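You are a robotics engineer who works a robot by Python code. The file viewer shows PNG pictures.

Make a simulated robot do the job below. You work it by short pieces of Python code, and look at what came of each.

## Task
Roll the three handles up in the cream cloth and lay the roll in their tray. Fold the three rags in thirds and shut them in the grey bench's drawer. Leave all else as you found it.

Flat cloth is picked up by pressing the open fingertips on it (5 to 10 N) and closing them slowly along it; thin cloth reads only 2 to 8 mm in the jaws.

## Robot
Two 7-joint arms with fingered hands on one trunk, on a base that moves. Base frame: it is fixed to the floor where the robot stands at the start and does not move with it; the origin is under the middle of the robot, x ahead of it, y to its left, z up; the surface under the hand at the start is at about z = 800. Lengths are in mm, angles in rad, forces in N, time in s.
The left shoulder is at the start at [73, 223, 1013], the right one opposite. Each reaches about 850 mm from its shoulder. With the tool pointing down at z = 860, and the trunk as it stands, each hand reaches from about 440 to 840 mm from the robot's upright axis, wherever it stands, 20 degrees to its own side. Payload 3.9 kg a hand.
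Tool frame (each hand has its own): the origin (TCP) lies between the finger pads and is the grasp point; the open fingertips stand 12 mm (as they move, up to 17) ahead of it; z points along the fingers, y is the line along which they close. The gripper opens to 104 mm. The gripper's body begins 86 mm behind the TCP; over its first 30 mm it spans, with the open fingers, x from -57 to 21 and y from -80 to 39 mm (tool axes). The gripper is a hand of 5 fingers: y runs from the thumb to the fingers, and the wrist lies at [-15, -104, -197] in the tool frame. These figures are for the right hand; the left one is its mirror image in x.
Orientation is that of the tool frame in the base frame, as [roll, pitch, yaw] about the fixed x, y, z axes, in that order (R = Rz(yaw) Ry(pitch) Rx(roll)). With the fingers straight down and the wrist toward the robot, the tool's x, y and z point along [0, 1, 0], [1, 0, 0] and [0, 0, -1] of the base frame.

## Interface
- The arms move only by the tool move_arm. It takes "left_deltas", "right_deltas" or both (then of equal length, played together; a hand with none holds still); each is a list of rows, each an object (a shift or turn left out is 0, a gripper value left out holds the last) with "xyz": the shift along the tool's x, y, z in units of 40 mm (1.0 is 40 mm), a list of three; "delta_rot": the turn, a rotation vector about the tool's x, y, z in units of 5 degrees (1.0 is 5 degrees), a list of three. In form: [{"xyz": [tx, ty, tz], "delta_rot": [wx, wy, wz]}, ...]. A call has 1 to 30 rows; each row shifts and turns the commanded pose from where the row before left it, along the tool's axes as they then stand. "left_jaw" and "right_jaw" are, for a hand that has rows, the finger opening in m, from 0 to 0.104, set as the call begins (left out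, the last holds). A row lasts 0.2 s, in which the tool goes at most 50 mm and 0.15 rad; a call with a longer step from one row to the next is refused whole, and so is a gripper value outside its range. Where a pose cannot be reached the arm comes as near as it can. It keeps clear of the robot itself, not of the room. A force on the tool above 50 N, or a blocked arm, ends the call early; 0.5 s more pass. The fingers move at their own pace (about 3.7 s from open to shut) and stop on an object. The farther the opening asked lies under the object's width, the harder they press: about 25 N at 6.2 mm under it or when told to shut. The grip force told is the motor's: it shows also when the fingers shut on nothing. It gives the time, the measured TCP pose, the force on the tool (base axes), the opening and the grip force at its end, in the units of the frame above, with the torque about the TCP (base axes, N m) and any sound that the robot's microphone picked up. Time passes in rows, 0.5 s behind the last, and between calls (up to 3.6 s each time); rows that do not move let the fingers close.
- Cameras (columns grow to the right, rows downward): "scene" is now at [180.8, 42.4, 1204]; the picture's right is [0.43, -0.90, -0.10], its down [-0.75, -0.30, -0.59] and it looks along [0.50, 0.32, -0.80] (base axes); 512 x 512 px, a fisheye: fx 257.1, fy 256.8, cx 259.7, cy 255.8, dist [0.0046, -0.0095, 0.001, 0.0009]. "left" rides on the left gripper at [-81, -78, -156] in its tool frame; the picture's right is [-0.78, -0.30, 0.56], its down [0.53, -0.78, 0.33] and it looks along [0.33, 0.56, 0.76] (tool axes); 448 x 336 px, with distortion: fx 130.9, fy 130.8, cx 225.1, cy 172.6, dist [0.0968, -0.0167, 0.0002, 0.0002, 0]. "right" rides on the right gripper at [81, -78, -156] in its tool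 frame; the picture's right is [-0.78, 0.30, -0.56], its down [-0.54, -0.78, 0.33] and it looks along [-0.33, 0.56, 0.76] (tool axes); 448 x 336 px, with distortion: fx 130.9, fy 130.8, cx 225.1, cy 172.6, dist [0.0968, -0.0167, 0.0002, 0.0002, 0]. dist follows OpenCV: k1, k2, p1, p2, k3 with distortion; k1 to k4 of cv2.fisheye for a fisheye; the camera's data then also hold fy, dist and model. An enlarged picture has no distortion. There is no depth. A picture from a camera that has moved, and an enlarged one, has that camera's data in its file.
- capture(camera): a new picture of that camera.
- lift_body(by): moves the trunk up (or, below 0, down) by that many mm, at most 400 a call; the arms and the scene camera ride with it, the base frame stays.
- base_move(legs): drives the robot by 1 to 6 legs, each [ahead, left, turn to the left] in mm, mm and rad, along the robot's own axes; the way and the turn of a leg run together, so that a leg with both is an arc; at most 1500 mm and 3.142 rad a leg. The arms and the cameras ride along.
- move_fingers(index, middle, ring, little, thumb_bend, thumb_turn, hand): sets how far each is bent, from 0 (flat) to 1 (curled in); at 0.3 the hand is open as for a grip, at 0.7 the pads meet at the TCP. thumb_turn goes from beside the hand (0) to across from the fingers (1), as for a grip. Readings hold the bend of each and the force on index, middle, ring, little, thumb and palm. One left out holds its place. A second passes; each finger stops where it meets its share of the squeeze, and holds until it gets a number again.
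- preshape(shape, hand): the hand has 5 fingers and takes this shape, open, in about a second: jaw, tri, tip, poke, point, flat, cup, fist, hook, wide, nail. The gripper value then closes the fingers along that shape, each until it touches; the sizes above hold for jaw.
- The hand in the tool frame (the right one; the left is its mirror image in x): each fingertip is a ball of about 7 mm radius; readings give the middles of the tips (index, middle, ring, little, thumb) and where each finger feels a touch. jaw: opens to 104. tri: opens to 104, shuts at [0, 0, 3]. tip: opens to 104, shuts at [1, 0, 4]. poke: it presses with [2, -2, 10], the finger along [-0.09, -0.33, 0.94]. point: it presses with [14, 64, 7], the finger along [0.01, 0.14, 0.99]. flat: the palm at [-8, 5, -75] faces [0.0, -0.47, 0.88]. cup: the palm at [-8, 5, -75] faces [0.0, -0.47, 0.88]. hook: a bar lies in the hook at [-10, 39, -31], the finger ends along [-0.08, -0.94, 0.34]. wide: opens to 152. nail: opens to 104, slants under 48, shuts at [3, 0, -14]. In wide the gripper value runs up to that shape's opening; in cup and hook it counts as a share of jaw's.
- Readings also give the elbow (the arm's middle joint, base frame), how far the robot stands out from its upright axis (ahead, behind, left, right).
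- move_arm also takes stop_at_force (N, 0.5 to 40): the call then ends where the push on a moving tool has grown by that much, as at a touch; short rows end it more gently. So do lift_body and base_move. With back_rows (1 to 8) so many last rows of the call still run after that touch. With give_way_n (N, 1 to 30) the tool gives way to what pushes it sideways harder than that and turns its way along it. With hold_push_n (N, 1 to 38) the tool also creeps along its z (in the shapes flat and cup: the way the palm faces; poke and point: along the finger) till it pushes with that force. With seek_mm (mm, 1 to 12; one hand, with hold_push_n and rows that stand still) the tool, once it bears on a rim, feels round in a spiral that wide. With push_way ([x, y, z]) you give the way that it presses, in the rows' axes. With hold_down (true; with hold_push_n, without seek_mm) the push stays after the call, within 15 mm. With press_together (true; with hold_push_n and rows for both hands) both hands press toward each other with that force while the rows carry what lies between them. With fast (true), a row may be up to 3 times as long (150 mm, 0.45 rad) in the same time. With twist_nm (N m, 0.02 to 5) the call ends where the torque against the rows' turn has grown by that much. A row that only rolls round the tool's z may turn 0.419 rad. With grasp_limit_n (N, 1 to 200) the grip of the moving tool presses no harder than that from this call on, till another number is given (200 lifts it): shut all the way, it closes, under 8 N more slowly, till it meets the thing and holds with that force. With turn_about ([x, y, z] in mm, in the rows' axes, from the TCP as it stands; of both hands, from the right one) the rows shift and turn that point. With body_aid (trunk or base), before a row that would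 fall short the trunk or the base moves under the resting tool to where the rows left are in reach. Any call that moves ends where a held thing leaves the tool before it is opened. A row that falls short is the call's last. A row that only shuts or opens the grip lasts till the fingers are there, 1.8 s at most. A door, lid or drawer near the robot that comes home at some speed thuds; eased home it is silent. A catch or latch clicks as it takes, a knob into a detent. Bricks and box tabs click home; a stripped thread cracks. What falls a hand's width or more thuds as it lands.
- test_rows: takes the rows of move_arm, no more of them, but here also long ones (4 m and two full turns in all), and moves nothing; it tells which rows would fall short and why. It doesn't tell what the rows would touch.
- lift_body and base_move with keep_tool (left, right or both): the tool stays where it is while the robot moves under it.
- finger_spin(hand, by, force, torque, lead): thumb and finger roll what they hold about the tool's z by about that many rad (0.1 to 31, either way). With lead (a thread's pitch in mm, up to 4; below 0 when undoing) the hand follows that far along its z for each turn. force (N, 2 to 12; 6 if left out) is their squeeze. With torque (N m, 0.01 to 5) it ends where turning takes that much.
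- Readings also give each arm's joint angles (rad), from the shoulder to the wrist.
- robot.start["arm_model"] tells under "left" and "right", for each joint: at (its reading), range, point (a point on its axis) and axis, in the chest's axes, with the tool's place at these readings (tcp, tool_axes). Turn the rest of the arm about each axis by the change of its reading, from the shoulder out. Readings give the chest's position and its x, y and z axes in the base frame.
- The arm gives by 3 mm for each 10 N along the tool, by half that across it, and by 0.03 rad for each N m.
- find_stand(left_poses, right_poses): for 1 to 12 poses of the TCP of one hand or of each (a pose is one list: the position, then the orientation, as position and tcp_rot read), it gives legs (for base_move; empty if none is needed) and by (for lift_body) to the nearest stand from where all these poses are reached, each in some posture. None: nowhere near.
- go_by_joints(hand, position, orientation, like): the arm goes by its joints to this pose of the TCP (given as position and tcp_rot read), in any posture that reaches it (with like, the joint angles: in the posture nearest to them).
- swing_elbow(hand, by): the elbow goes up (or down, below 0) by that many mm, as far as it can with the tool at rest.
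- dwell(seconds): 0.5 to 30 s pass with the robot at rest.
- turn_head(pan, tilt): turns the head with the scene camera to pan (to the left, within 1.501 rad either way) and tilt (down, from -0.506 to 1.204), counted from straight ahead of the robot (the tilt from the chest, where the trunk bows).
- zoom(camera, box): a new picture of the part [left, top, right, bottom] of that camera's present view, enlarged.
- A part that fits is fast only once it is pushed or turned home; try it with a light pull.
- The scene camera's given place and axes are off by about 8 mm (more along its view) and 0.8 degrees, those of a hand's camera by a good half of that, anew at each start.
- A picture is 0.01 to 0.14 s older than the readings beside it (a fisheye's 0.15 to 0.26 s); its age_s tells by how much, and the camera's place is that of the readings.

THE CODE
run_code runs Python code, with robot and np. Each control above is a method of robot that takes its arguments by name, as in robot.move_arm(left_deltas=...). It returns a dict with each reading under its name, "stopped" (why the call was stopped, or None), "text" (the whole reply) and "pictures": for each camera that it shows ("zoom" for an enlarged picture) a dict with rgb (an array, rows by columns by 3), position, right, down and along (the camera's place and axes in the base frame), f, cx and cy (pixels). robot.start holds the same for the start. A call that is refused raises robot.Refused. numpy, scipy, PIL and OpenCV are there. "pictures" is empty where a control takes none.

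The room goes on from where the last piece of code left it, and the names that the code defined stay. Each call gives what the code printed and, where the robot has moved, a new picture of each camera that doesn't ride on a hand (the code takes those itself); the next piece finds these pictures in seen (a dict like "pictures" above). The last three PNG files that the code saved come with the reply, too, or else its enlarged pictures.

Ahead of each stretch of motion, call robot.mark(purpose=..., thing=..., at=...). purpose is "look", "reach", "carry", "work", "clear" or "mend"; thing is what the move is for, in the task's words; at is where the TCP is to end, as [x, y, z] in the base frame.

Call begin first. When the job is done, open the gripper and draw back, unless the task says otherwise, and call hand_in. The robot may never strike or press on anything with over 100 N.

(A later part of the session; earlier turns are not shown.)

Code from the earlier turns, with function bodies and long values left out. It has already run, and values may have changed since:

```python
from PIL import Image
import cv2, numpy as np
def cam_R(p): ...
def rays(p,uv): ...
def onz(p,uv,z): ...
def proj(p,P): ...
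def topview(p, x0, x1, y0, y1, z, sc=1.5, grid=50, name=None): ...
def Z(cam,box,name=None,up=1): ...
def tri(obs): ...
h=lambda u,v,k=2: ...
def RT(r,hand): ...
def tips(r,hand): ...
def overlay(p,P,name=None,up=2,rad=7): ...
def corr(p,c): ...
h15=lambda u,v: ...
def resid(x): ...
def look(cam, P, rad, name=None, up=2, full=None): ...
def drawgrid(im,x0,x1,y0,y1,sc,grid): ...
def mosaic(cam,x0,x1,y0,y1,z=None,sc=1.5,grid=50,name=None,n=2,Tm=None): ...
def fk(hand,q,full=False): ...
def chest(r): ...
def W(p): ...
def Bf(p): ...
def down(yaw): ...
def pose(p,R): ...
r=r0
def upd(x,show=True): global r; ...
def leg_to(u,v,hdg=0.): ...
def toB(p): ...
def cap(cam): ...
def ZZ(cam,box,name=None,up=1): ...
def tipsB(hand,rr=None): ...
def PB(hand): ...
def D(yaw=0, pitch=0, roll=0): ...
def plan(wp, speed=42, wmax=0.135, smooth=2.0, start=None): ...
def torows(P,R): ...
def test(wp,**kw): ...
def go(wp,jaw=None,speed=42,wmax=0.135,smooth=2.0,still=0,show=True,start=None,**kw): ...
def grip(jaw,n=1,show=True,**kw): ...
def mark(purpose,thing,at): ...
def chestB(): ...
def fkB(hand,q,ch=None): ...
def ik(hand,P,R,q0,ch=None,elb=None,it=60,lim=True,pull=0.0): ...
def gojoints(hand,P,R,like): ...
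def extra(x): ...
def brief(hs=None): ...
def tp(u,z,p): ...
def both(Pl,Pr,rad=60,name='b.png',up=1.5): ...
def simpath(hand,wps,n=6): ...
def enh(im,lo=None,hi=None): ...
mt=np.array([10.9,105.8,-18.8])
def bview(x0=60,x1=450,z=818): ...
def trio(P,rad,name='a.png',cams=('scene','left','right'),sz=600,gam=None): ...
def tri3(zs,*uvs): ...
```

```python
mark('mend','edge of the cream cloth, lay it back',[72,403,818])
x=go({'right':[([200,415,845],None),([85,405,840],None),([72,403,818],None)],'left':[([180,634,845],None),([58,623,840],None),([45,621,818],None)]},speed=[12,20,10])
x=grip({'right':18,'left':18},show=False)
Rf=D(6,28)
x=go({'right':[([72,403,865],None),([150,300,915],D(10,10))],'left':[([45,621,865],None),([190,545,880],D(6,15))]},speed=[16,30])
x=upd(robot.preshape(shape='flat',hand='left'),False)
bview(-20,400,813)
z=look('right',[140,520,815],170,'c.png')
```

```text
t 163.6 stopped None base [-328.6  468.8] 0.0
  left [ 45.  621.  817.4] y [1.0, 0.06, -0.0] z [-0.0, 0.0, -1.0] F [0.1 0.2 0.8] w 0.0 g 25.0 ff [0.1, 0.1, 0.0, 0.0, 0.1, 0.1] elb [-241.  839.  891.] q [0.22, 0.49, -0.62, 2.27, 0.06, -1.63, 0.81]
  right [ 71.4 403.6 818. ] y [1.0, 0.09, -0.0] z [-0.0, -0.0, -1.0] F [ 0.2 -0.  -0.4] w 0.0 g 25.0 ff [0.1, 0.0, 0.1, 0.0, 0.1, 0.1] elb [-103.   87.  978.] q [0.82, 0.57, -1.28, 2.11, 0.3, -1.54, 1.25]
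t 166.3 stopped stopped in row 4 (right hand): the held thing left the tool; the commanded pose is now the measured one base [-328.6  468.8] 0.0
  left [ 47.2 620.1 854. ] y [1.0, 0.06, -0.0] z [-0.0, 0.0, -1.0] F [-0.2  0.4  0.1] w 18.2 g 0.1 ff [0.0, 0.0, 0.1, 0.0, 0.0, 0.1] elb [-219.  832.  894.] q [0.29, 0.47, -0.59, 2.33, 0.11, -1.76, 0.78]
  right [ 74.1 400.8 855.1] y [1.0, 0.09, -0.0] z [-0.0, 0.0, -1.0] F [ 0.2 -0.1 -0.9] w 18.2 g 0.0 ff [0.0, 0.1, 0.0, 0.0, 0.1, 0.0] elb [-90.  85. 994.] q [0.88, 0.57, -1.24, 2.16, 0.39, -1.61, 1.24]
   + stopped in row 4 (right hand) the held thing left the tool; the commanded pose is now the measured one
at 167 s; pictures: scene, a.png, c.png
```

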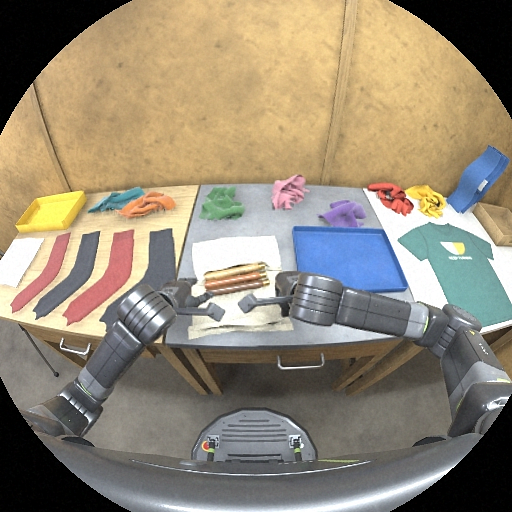

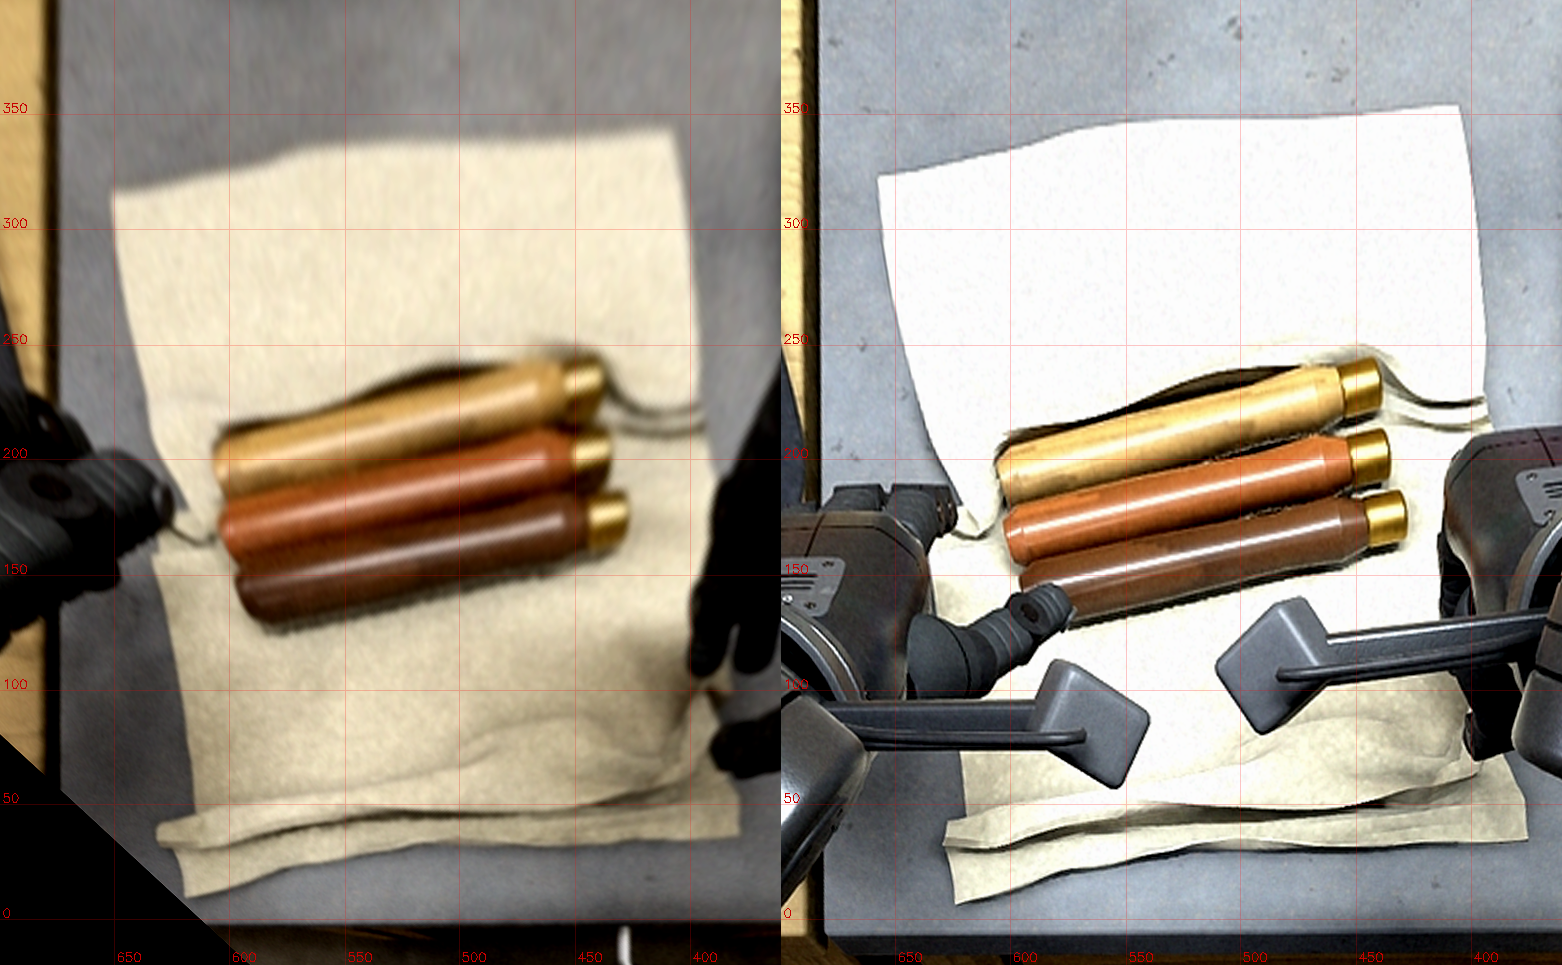

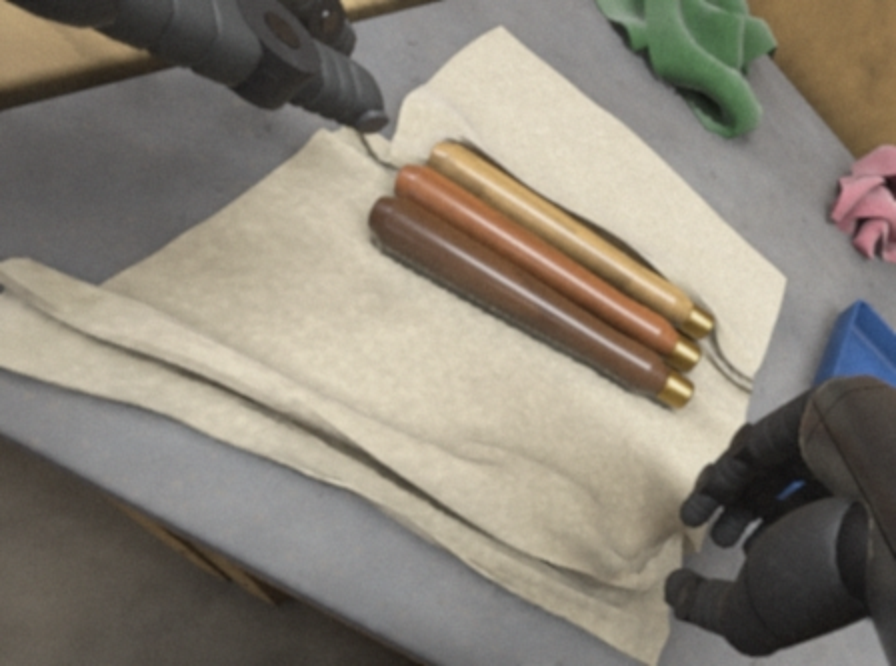

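```python
_go=go
def go(wp,resume=False,**kw):
    x=_go(wp,**kw)
    if resume and x['stopped'] and 'left the tool' in x['stopped']:
        # go on with the waypoints that are still ahead
        hd=list(wp)[0]; P=PB(hd)[0]; pts_=[np.array(a,float) for a,b in wp[hd]]
        k=int(np.argmin([np.linalg.norm(P-a) for a in pts_])); k=min(k+(1 if np.linalg.norm(P-pts_[k])<25 else 0),len(pts_)-1)
        kw2=dict(kw)
        if np.ndim(kw.get('speed',0)): kw2['speed']=list(kw['speed'])[k:]
        x=_go({h_:wp[h_][k:] for h_ in wp},**kw2)
    return x
Rw=D(6,10)
t1=np.array([315,530,818])-Rw@mt
mark('mend','cream cloth, smooth its far end',t1+[70,-3,-10])
x=go({'right':[([110,350,900],D(8,5)),([150,290,915],D(10,10))],'left':[(t1+[-60,10,55],Rw),(t1,None)]},speed=[30,18])
print(tipsB('left'))
SHOW=['left']
x=go({'left':[(t1+[0,0,-16],None)]},speed=5,smooth=0,stop_at_force=2)
P,_=PB('left')
x=go({'left':[(P+[72,-4,0],None)]},speed=12,hold_push_n=3)
bview(-20,460,813)
```

```text
t 170.8 stopped None base [-328.6  468.8] 0.0
  left [215.  509.  780.8] y [0.98, 0.11, 0.18] z [0.18, 0.02, -0.98] F [-0.   0.4  0.3] w 96.0 g 0.1 ff [0.1, 0.0, 0.1, 0.0, 0.0, 0.1] elb [-135.  719.  899.] q [0.55, 0.12, -0.79, 1.54, -0.2, -1.31, 0.92]
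  right [149.8 289.9 915.1] y [0.97, 0.17, 0.18] z [0.17, 0.03, -0.98] F [-0.2 -0.1 -0.6] w 18.2 g 0.1 ff [0.0, 0.0, 0.1, 0.1, 0.0, 0.1] elb [-139.   -5. 1056.] q [0.94, 0.94, -1.08, 2.15, 0.55, -1.22, 1.0]
[[306.7 506.6 822.2]
 [314.4 530.7 818.5]
 [299.7 550.2 817.6]
 [276.3 570.6 829.4]
 [266.8 474.5 837.3]]
t 172.4 stopped stopped in row 4 (left hand): the force on the tool changed by as much as was asked; the commanded pose now lies on the row's line, as far along as the tool got base [-328.6  468.8] 0.0
  left [216.3 508.9 768.9] y [0.98, 0.1, 0.18] z [0.18, 0.03, -0.98] F [0.3 0.5 0.7] w 96.0 g 0.1 ff [0.0, 0.0, 0.0, 0.0, 0.1, 0.0] elb [-139.  718.  897.] q [0.54, 0.12, -0.8, 1.51, -0.22, -1.27, 0.94]
   + stopped in row 4 (left hand) the force on the tool changed by as much as was asked; the commanded pose now lies on the row's line, as far along as the tool got
t 174.7 stopped None base [-328.6  468.8] 0.0
  left [286.4 504.2 764.5] y [0.97, 0.11, 0.2] z [0.2, 0.02, -0.98] F [-0.4  0.8  6.7] w 96.0 g 0.1 ff [0.0, 0.0, 0.0, 0.1, 0.0, 0.0] elb [-97. 689. 926.] q [0.7, 0.03, -0.76, 1.18, -0.19, -1.09, 0.92]
at 175 s; pictures: scene, a.png
```

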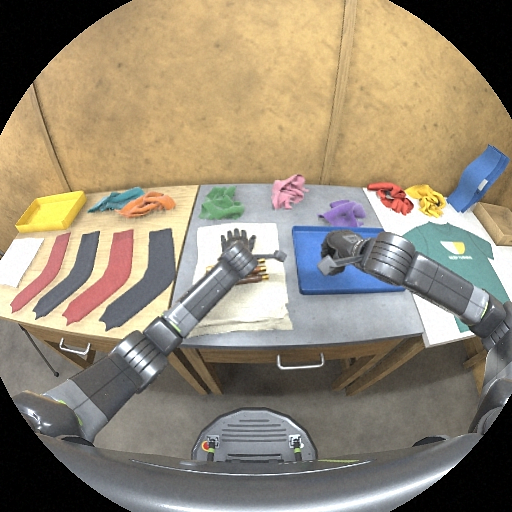

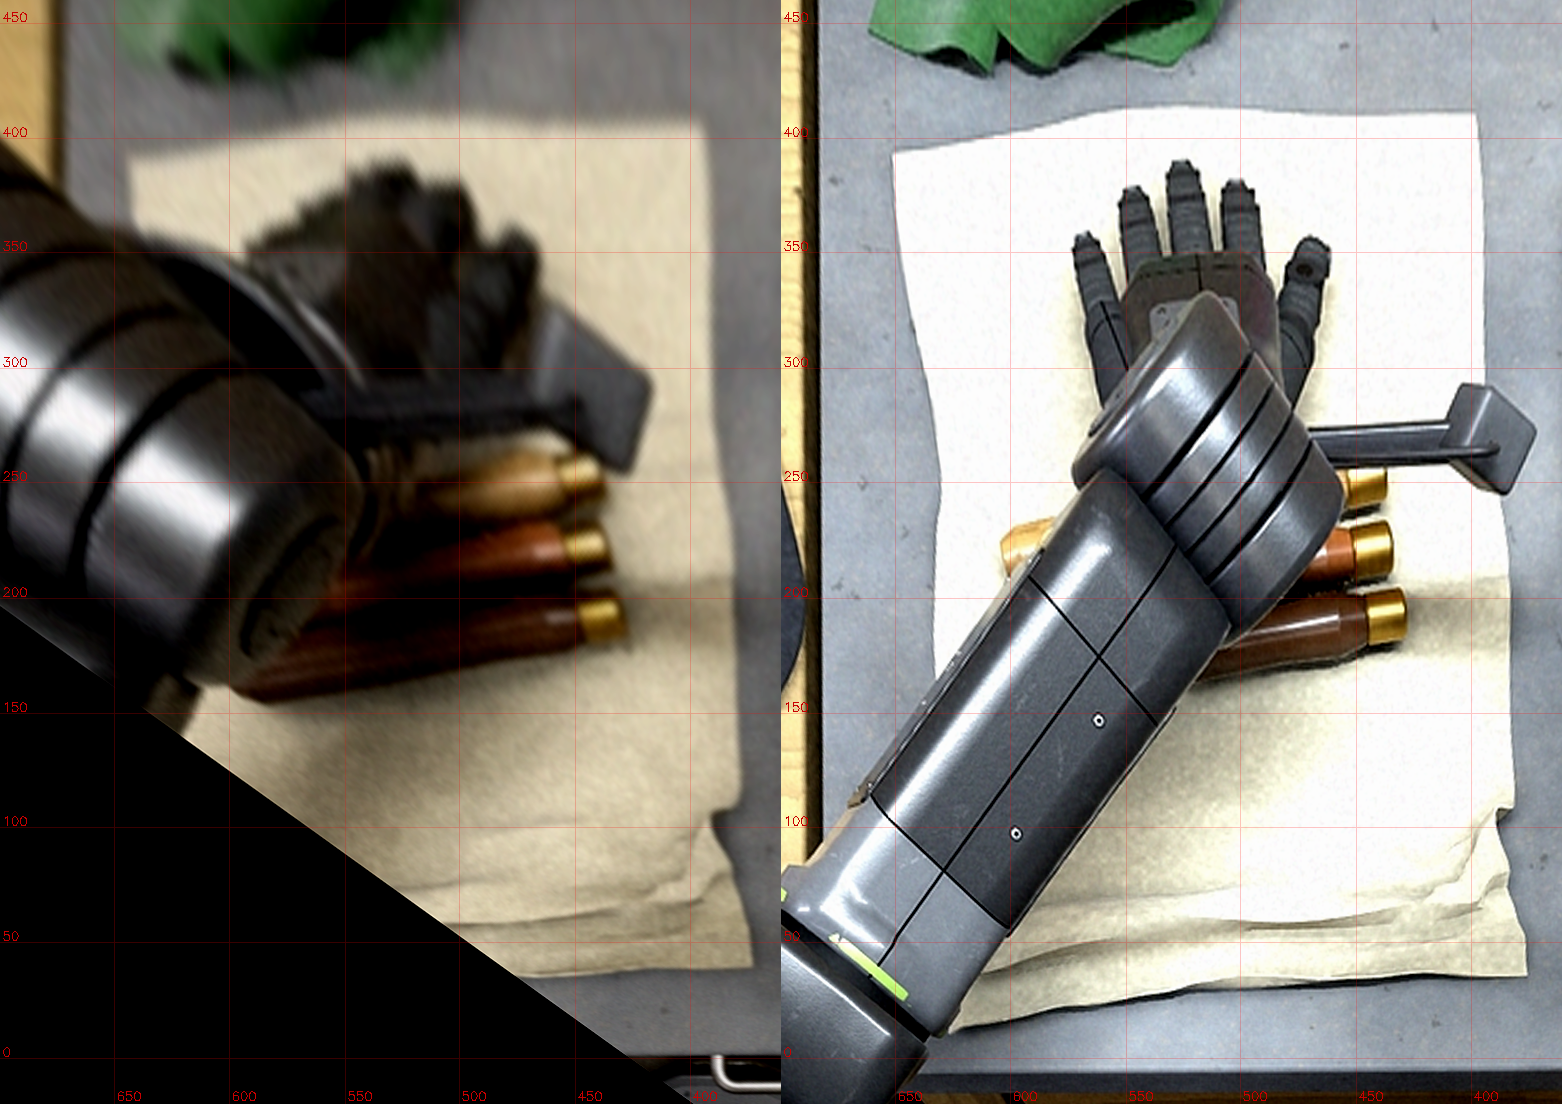

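```python
Rf=D(10,30)
t1=np.array([300,535,842])-Rf@mt
mark('mend','the three handles, roll them nearer',t1+[-85,-13,-9])
P,_=PB('left')
x=go({'left':[(P+[-4,0,28],None),(t1+[0,0,8],Rf),(t1,None)]},speed=[14,25,8])
x=go({'left':[(t1+[0,0,-16],None)]},speed=5,smooth=0,stop_at_force=2)
P,_=PB('left'); print(tipsB('left')[:,2])
x=go({'left':[(P+[-85,-12,0],None)]},speed=10,hold_push_n=3)
bview(-20,460,813)
```

```text
t 176.8 stopped None base [-328.6  468.8] 0.0
  left [220.2 510.8 769.5] y [0.87, 0.15, 0.48] z [0.47, 0.09, -0.88] F [0.1 0.4 0.3] w 96.0 g 0.1 ff [0.1, 0.0, 0.0, 0.0, 0.1, 0.0] elb [-170.  719.  880.] q [0.44, 0.12, -0.88, 1.51, -0.65, -1.14, 1.22]
t 178.0 stopped stopped in row 3 (left hand): the force on the tool changed by as much as was asked; the commanded pose now lies on the row's line, as far along as the tool got base [-328.6  468.8] 0.0
  left [220.  510.4 765.3] y [0.87, 0.15, 0.48] z [0.47, 0.09, -0.88] F [-0.1  0.3  1.2] w 96.0 g 0.0 ff [0.2, 0.0, 0.0, 0.0, 1.0, 0.1] elb [-171.  718.  879.] q [0.44, 0.12, -0.87, 1.5, -0.66, -1.13, 1.23]
   + left_touch [None, None, None, None, [-18.0, -6.5, -71.7]]
   + stopped in row 3 (left hand) the force on the tool changed by as much as was asked; the commanded pose now lies on the row's line, as far along as the tool got
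[833.  832.8 833.2 832.6 832.3]
t 180.6 stopped None base [-328.6  468.8] 0.0
  left [134.3 498.3 764. ] y [0.87, 0.15, 0.48] z [0.47, 0.08, -0.88] F [0.1 1.  2.9] w 96.0 g 0.1 ff [0.1, 0.1, 0.0, 0.0, 2.3, 0.0] elb [-229.  726.  859.] q [0.25, 0.15, -0.93, 1.72, -0.79, -1.25, 1.23]
   + left_touch [None, None, None, None, [-32.4, 35.5, -50.6]]
at 181 s; pictures: scene, a.png
```

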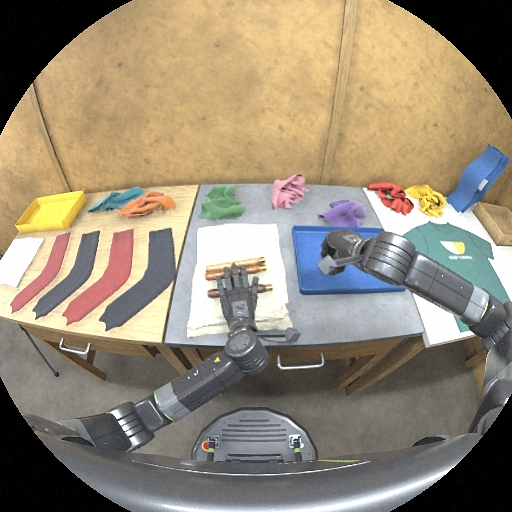

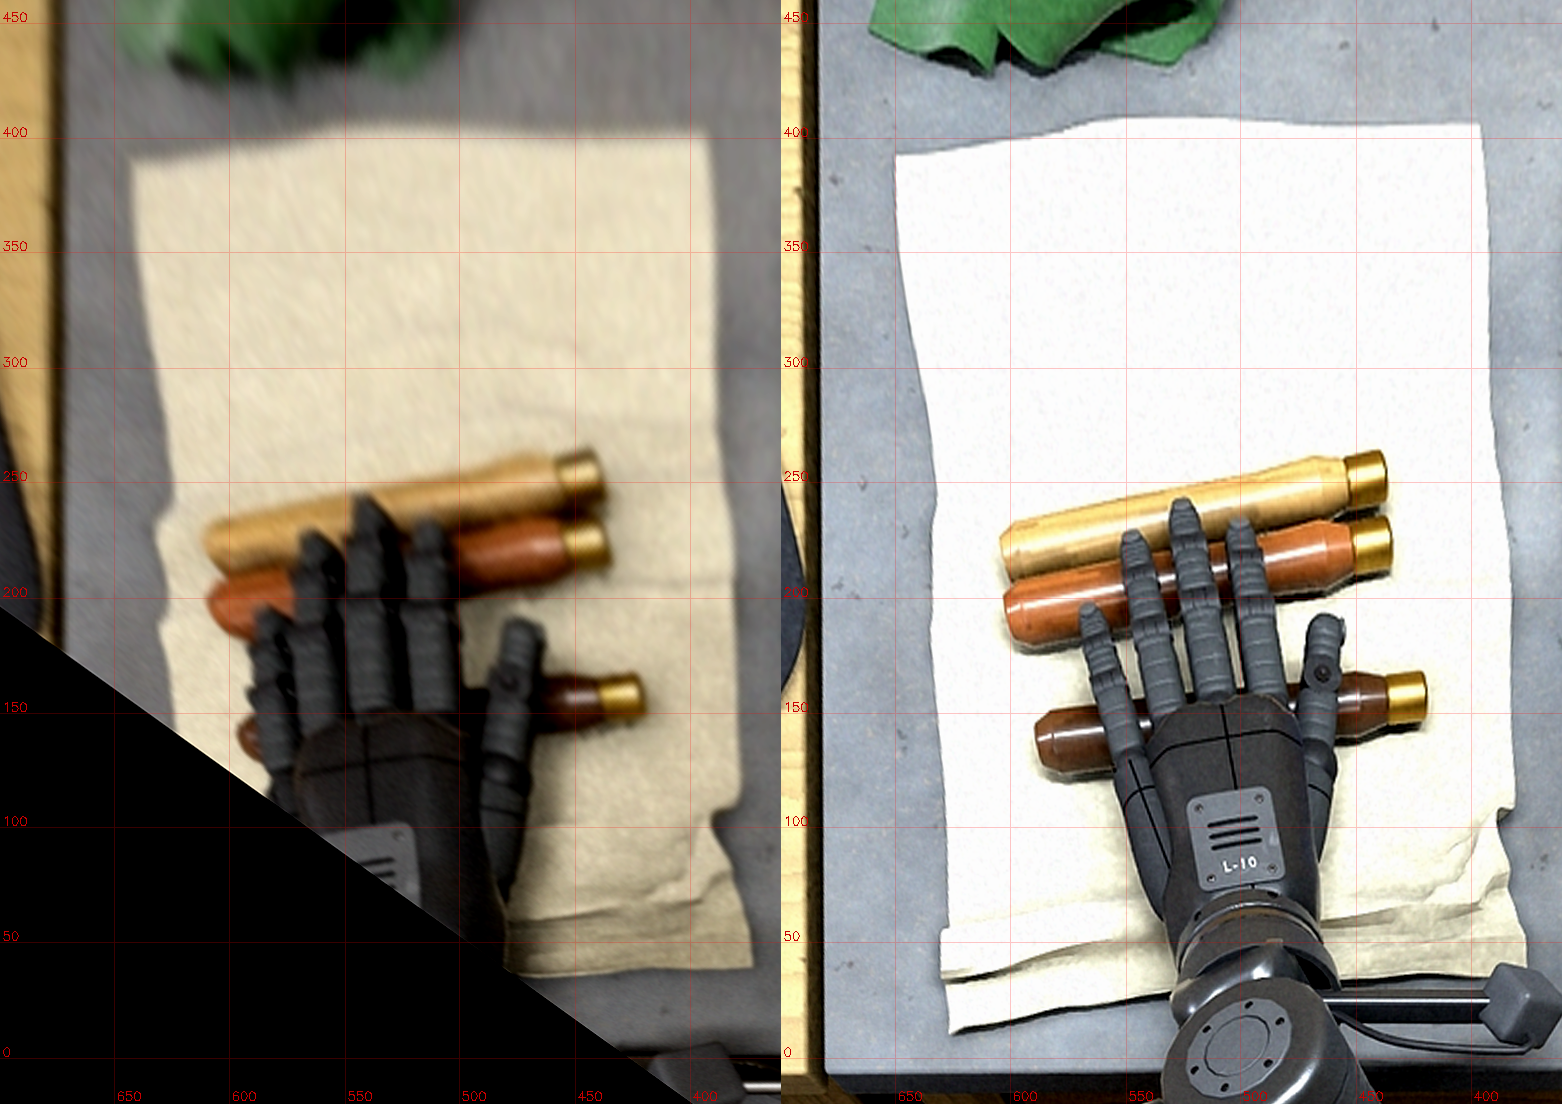

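```python
Rf=D(10,23)
t1=np.array([290,532,834])-Rf@mt
mark('mend','the three handles, roll them nearer',t1+[-80,-12,0])
P,_=PB('left')
x=go({'left':[(P+[4,0,14],None),(t1+[0,0,8],Rf),(t1,None)]},speed=[10,22,8],smooth=1.5)
x=go({'left':[(t1+[0,0,-14],None)]},speed=4,smooth=0,stop_at_force=2)
P,_=PB('left'); print(tipsB('left')[:,2])
x=go({'left':[(P+[-76,-11,3],None)]},speed=10,hold_push_n=3)
bview(-20,460,813)
```

```text
t 182.5 stopped None base [-328.6  468.8] 0.0
  left [204.1 505.9 773.9] y [0.91, 0.16, 0.39] z [0.38, 0.07, -0.92] F [0.  0.3 0.3] w 96.0 g 0.0 ff [0.0, 0.1, 0.0, 0.1, 0.1, 0.2] elb [-176.  711.  877.] q [0.42, 0.1, -0.83, 1.57, -0.56, -1.2, 1.1]
t 184.0 stopped stopped in row 4 (left hand): the force on the tool changed by as much as was asked; the commanded pose now lies on the row's line, as far along as the tool got base [-328.6  468.8] 0.0
  left [203.1 505.  765.4] y [0.91, 0.16, 0.39] z [0.39, 0.07, -0.92] F [0.3 0.3 1.8] w 96.0 g 0.1 ff [0.0, 0.0, 0.1, 0.0, 1.4, 0.1] elb [-179.  711.  876.] q [0.4, 0.09, -0.83, 1.56, -0.58, -1.18, 1.12]
   + left_touch [None, None, None, None, [-40.9, 54.1, -41.5]]
   + stopped in row 4 (left hand) the force on the tool changed by as much as was asked; the commanded pose now lies on the row's line, as far along as the tool got
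[826.2 824.8 825.9 827.5 831.1]
t 186.6 stopped None base [-328.6  468.8] 0.0
  left [127.4 494.6 769.1] y [0.9, 0.16, 0.4] z [0.39, 0.07, -0.92] F [0.2 0.3 3.8] w 96.0 g 0.1 ff [0.8, 2.0, 0.8, 0.0, 0.0, 0.1] elb [-230.  716.  859.] q [0.24, 0.12, -0.89, 1.77, -0.7, -1.29, 1.12]
   + left_touch [[-10.3, 96.5, -18.1], [11.4, 102.0, -15.6], [33.8, 94.4, -20.1], None, None]
at 187 s; pictures: scene, a.png
```

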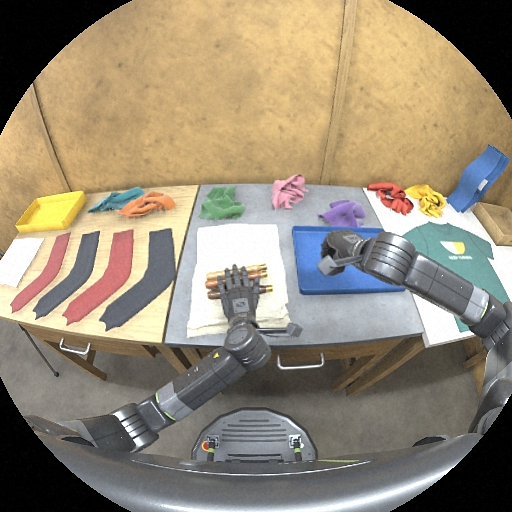

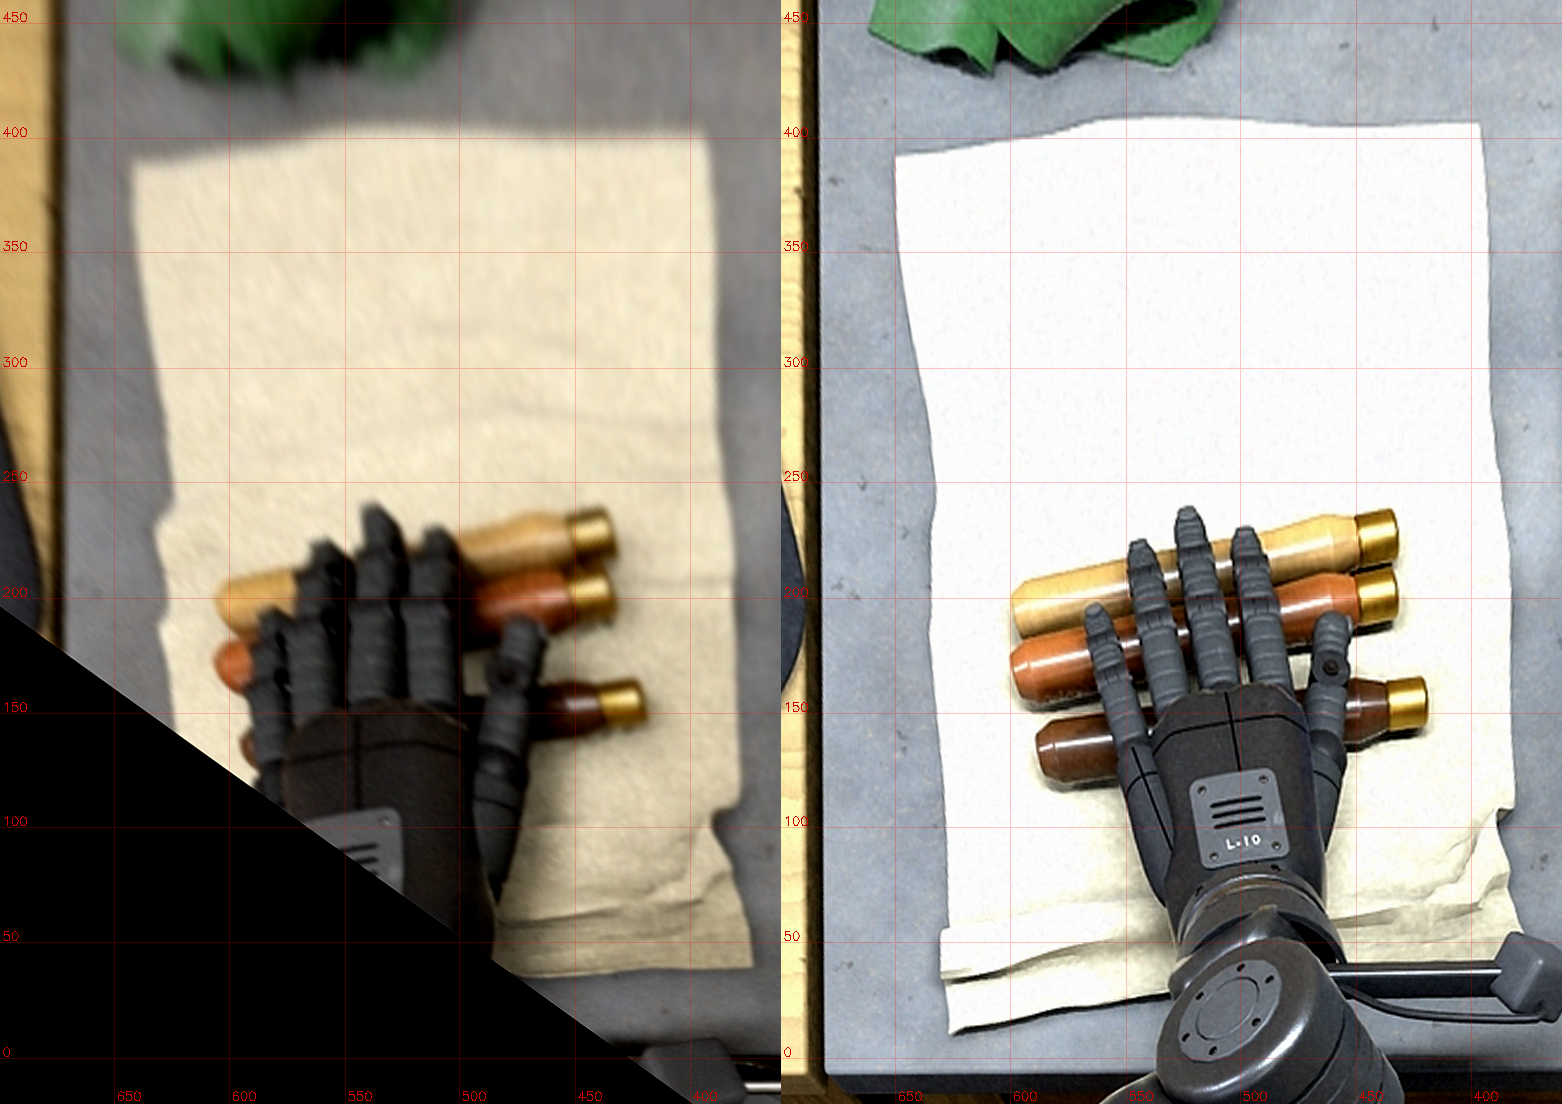

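```python
SHOW=['left','right']
mark('reach','near corners of the cream cloth',[51,411,812])
P,_=PB('left'); Pr,_=PB('right')
wp={'left':[(P+[0,5,45],None),([60,600,880],D(-40,5)),([34,594,868],D(-80))],'right':[(Pr+[-15,15,-5],D(25,8)),([80,380,885],D(60)),([51,409,868],D(92))]}
test(wp)
```

```text
17 rows: every row is in reach
left fingertips at the last pose, as now bent (base frame): [[480.0, 559.0, 891.0], [505.0, 557.0, 886.0], [523.0, 572.0, 891.0], [538.0, 599.0, 902.0], [440.0, 588.0, 914.0]]
right fingertips at the last pose, as now bent (base frame): [[494.0, 488.0, 864.0], [511.0, 491.0, 864.0], [528.0, 493.0, 867.0], [542.0, 498.0, 880.0], [505.0, 456.0, 865.0]]
at 187 s; pictures: scene
```

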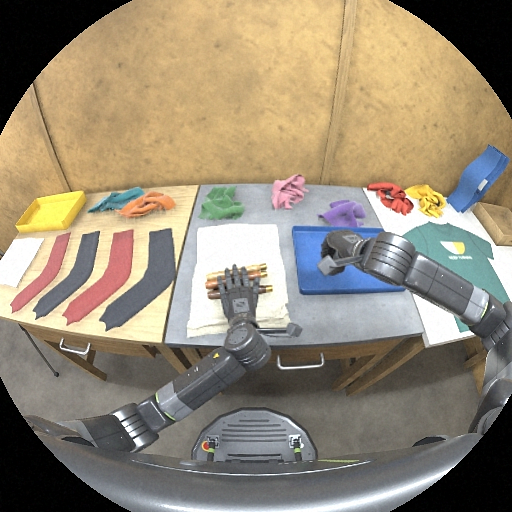

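```python
x=go({'left':[(P+[0,5,45],None),([95,570,872],D(-15,8))],'right':[(Pr+[-15,15,-5],D(25,8)),([110,335,900],D(40,5))]},speed=[20,30],show=False)
x=upd(robot.preshape(shape='tip',hand='left'),False)
x=upd(robot.preshape(shape='tip',hand='right'),False)
x=go({'left':[([45,590,865],D(-65,2)),([34,594,835],D(-80))],'right':[([62,395,870],D(78,1)),([51,409,835],D(92))]},speed=[30,12],jaw=48)
print(r['left_fingertips'],r['right_fingertips'])
m1=mosaic('right',-20,200,350,660,z=801,sc=2.5,n=1)
m2=mosaic('left',-20,200,350,660,z=801,sc=2.5,n=1)
Image.fromarray(np.hstack([drawgrid(m2,-20,200,350,660,2.5,50),drawgrid(m1,-20,200,350,660,2.5,50)])).save('b.png')
print(tipsB('left'),tipsB('right'))
```

```text
t 195.9 stopped None base [-328.6  468.8] 0.0
  left [ 33.6 593.5 835.5] y [0.17, -0.98, 0.0] z [-0.0, -0.0, -1.0] F [0.2 0.4 0.5] w 48.6 g 0.0 ff [0.1, 0.1, 0.0, 0.0, 0.0, 0.0] elb [-179.  907.  964.] q [0.52, 0.75, -0.69, 2.03, 1.25, -1.29, -0.56]
  right [ 50.9 409.7 835.7] y [-0.03, 1.0, -0.0] z [-0.0, -0.0, -1.0] F [ 0.2 -0.1 -0.5] w 47.7 g 0.1 ff [0.1, 0.1, 0.0, 0.0, 0.0, 0.1] elb [ -86.   45. 1046.] q [1.06, 0.72, -1.33, 1.87, 1.5, -1.01, -0.61]
[[-0.6, 32.1, 3.4], [8.8, -3.5, -46.7], [24.9, -7.1, -55.2], [37.1, -8.2, -60.6], [-0.3, -31.2, 2.8]] [[-0.2, 30.6, 4.2], [-8.2, -3.9, -46.9], [-25.0, -6.7, -55.1], [-35.4, -8.2, -62.4], [0.2, -31.8, 3.1]]
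[[ 38.6 561.7 832.2]
 [ 41.8 598.5 882.2]
 [ 57.1 604.9 890.6]
 [ 68.9 608.1 896. ]
 [ 27.9 624.1 832.7]] [[ 50.1 440.2 831.5]
 [ 59.3 406.1 882.6]
 [ 76.2 403.9 890.8]
 [ 86.7 402.7 898. ]
 [ 51.7 377.9 832.7]]
at 196 s; pictures: scene, b.png
```

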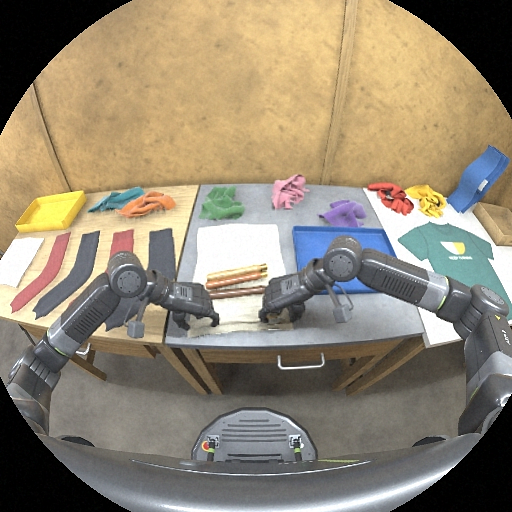

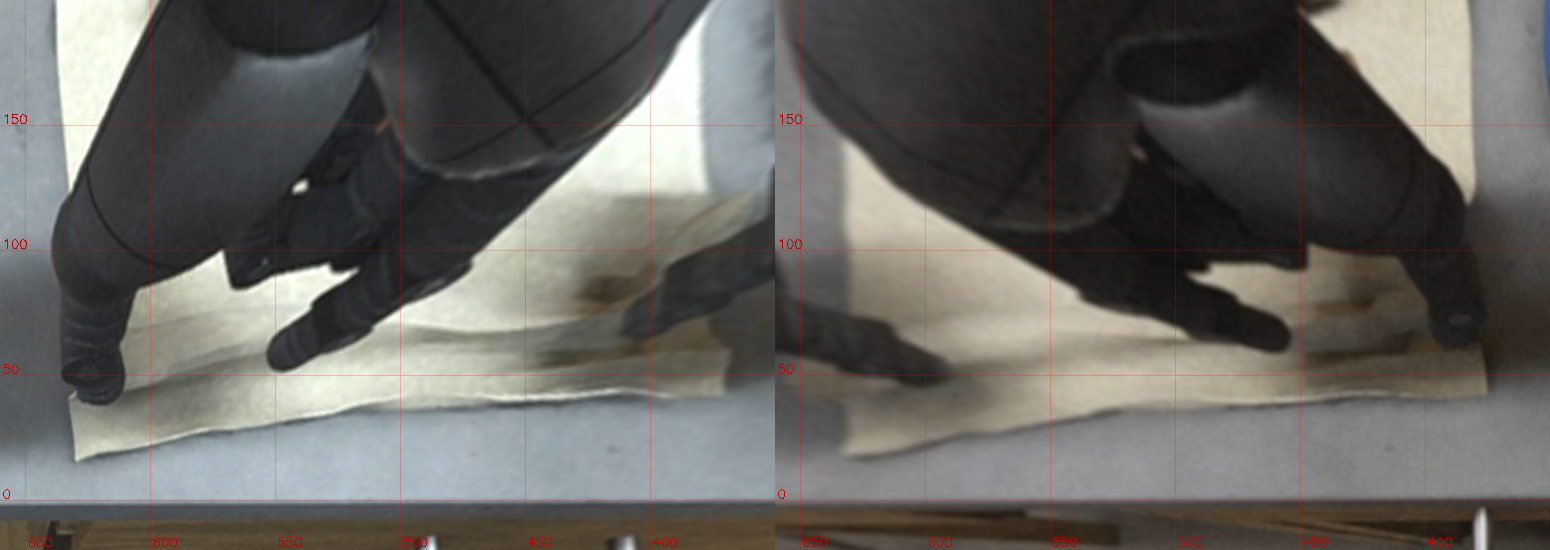

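```python
x=go({'left':[([33.5,593,815],None)],'right':[([51,412,815],None)]},speed=8,smooth=1,show=False)
x=grip({'right':48,'left':48},n=4,hold_push_n=6)
Pl,Rl=PB('left'); Pr,Rr=PB('right')
x=go({'left':[(Pl+Rl[:,1]*23,None)],'right':[(Pr+Rr[:,1]*23,None)]},speed=2.7,smooth=0,jaw=0,hold_push_n=6,grasp_limit_n=15,still=1)
print(r['left_fingertips'][0],r['left_fingertips'][4],r['right_fingertips'][0],r['right_fingertips'][4])
both(PB('left')[0],PB('right')[0],55);
```

```text
t 198.2 stopped None base [-328.6  468.8] 0.0
  left [ 33.4 592.6 812.2] y [0.17, -0.98, 0.0] z [0.0, -0.0, -1.0] F [0.4 0.3 7.8] w 48.6 g 0.0 ff [0.0, 0.1, 0.0, 0.0, 0.0, 0.1] elb [-186.  905.  958.] q [0.49, 0.74, -0.7, 1.99, 1.23, -1.24, -0.61]
  right [ 50.9 412.3 811.8] y [-0.03, 1.0, -0.0] z [0.0, -0.0, -1.0] F [ 0.  -0.4  7.4] w 48.0 g 0.1 ff [0.8, 0.0, 0.0, 0.0, 0.0, 0.0] elb [ -88.   51. 1034.] q [1.02, 0.7, -1.34, 1.83, 1.47, -0.97, -0.64]
   + left_mean force [0.33, 0.4, 3.76]
   + right_mean force [-0.03, -0.3, 3.75]
   + right_touch [[3.8, 32.3, 12.2], None, None, None, None]
t 200.8 stopped None base [-328.6  468.8] 0.0
  left [ 37.2 569.6 812.5] y [0.17, -0.98, -0.0] z [-0.0, 0.0, -1.0] F [0.9 1.  4.6] w 0.0 g 15.2 ff [0.0, 0.0, 0.0, 0.0, 0.6, 0.0] elb [-173.  888.  950.] q [0.52, 0.68, -0.74, 1.97, 1.18, -1.26, -0.56]
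  right [ 50.3 435.4 812.9] y [-0.03, 1.0, -0.0] z [0.0, -0.0, -1.0] F [ 0.  -2.3  7.9] w 0.0 g 11.8 ff [0.1, 0.0, 0.0, 0.0, 0.6, 0.1] elb [ -77.   67. 1030.] q [1.02, 0.64, -1.35, 1.81, 1.43, -0.98, -0.58]
   + left_touch [None, None, None, None, [-2.5, -14.4, 13.1]]
   + right_touch [None, None, None, None, [2.4, -15.0, 12.9]]
[-1.7, 5.3, 4.3] [0.5, -10.8, 3.9] [1.4, 3.0, 4.1] [-1.0, -10.8, 4.3]
at 201 s; pictures: scene, b.png
```

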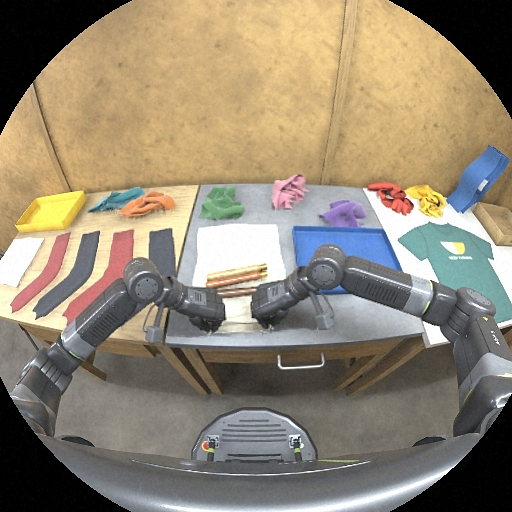

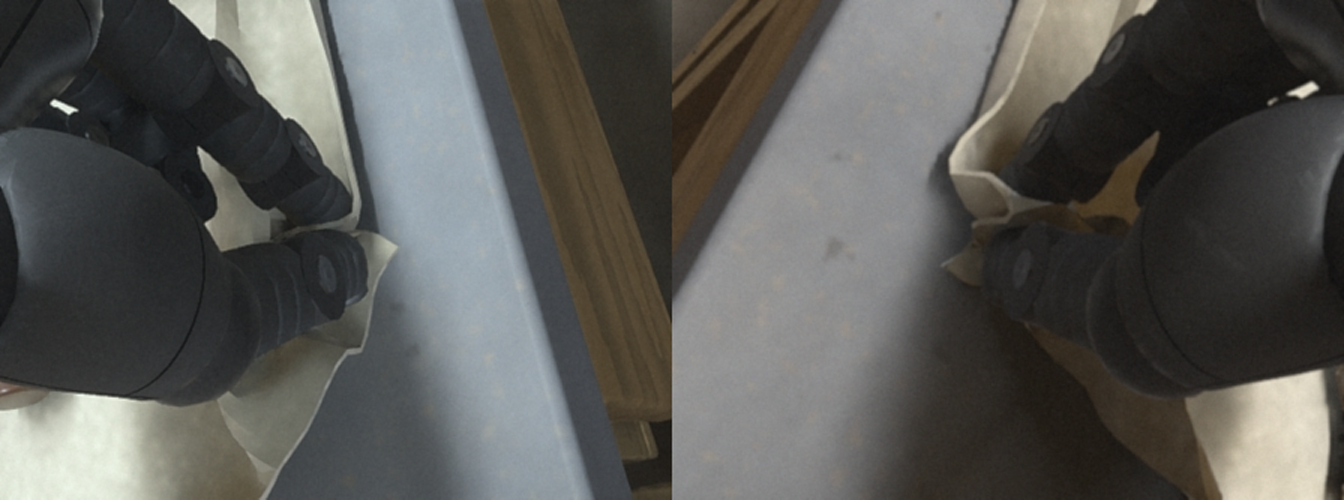

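```python
mark('work','near edge of the cream cloth, fold it over the handles',[255,451,842])
x=go({'left':[([48,571,850],None),([100,577,880],None),([170,583,868],D(-82)),([232,588,843],None)],'right':[([62,435,850],None),([116,440,880],None),([190,446,868],D(97)),([255,451,843],None)]},speed=[12,20,20,16])
m=mosaic('scene',60,450,340,720,z=815,sc=2,name='a.png',n=2)
both([200,560,820],[215,470,820],110);
```

```text
t 205.2 stopped None base [-328.6  468.8] 0.0
  left [233.2 588.3 838.6] y [0.14, -0.99, 0.01] z [-0.01, -0.01, -1.0] F [ 0.1 -0.9 -0.1] w 0.0 g 14.8 ff [0.0, 0.0, 0.1, 0.1, 0.0, 0.0] elb [ -50.  800. 1005.] q [0.98, 0.37, -0.73, 1.1, 1.35, -1.38, -1.03]
  right [255.5 451.9 838.7] y [-0.13, 0.99, 0.0] z [-0.0, 0.0, -1.0] F [-0.5  1.6 -0.5] w 0.0 g 14.6 ff [0.0, 0.1, 0.0, 0.0, 0.1, 0.1] elb [   4.  234. 1076.] q [1.28, 0.1, -1.2, 0.58, 1.75, -1.3, -1.37]
at 205 s; pictures: scene, a.png, b.png
```

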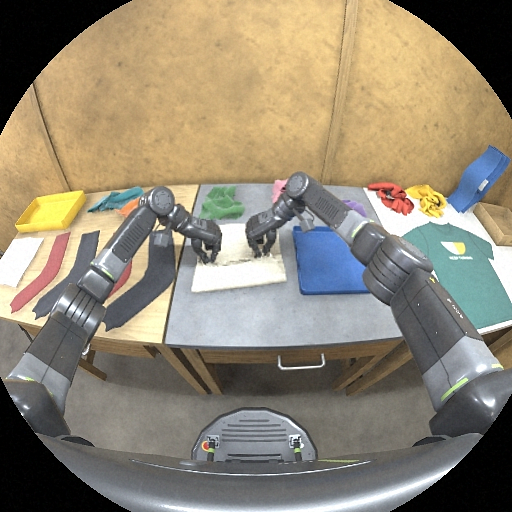

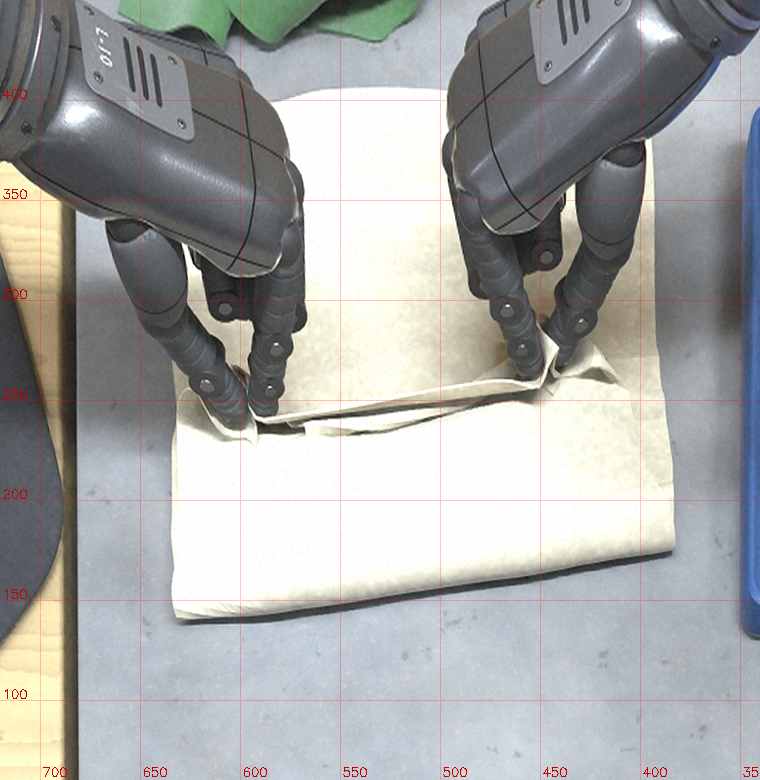

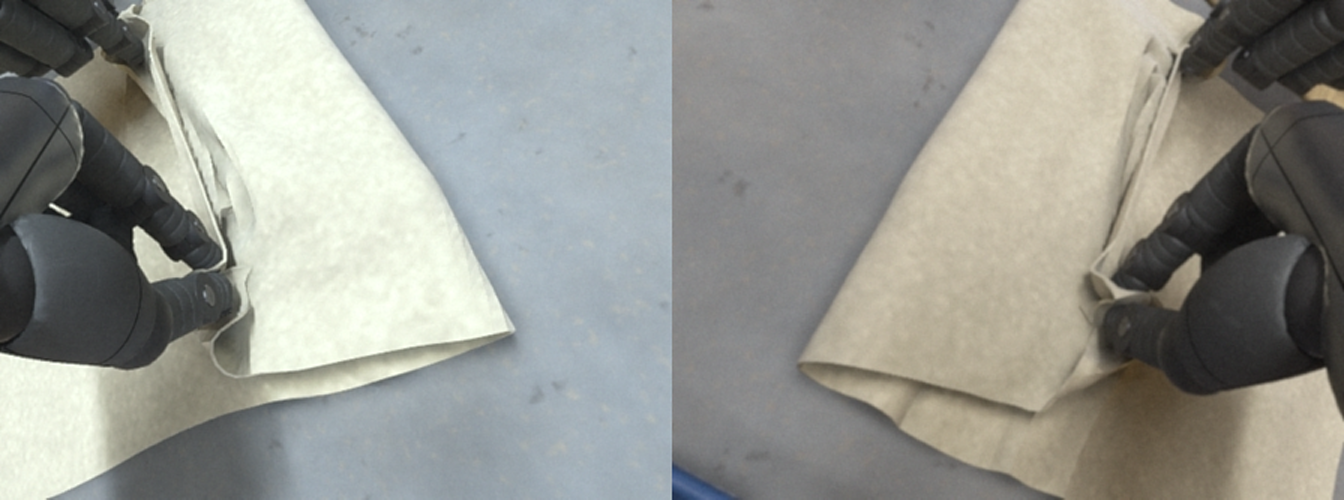

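```python
mark('work','near edge of the cream cloth, tuck it in front of the handles',[281,455,816])
wp={'left':[([272,592,838],D(-82,0,8)),([262,591,817],None)],'right':[([293,456,838],D(97,0,-12)),([283,455,817],None)]}
x=go(wp,speed=[11,7],smooth=1.5)
m=mosaic('scene',100,450,340,720,z=815,sc=2,name='a.png',n=2)
both([230,560,820],[245,470,820],90);
```

```text
t 207.4 stopped None base [-328.6  468.8] 0.0
  left [262.2 591.2 817.6] y [0.14, -0.99, 0.0] z [0.14, 0.02, -0.99] F [ 0.5 -1.5  0.7] w 0.0 g 15.0 ff [0.0, 0.0, 0.1, 0.0, 0.0, 0.0] elb [-52. 794. 999.] q [0.96, 0.35, -0.74, 1.05, 1.28, -1.25, -1.14]
  right [283.7 454.8 816.7] y [-0.12, 0.99, 0.0] z [0.2, 0.03, -0.98] F [-0.2  1.8  0.2] w 0.0 g 14.7 ff [0.0, 0.1, 0.0, 0.0, 0.0, 0.0] elb [  -4.  221. 1057.] q [1.21, 0.14, -1.18, 0.68, 1.67, -1.1, -1.45]
at 207 s; pictures: scene, a.png, b.png
```

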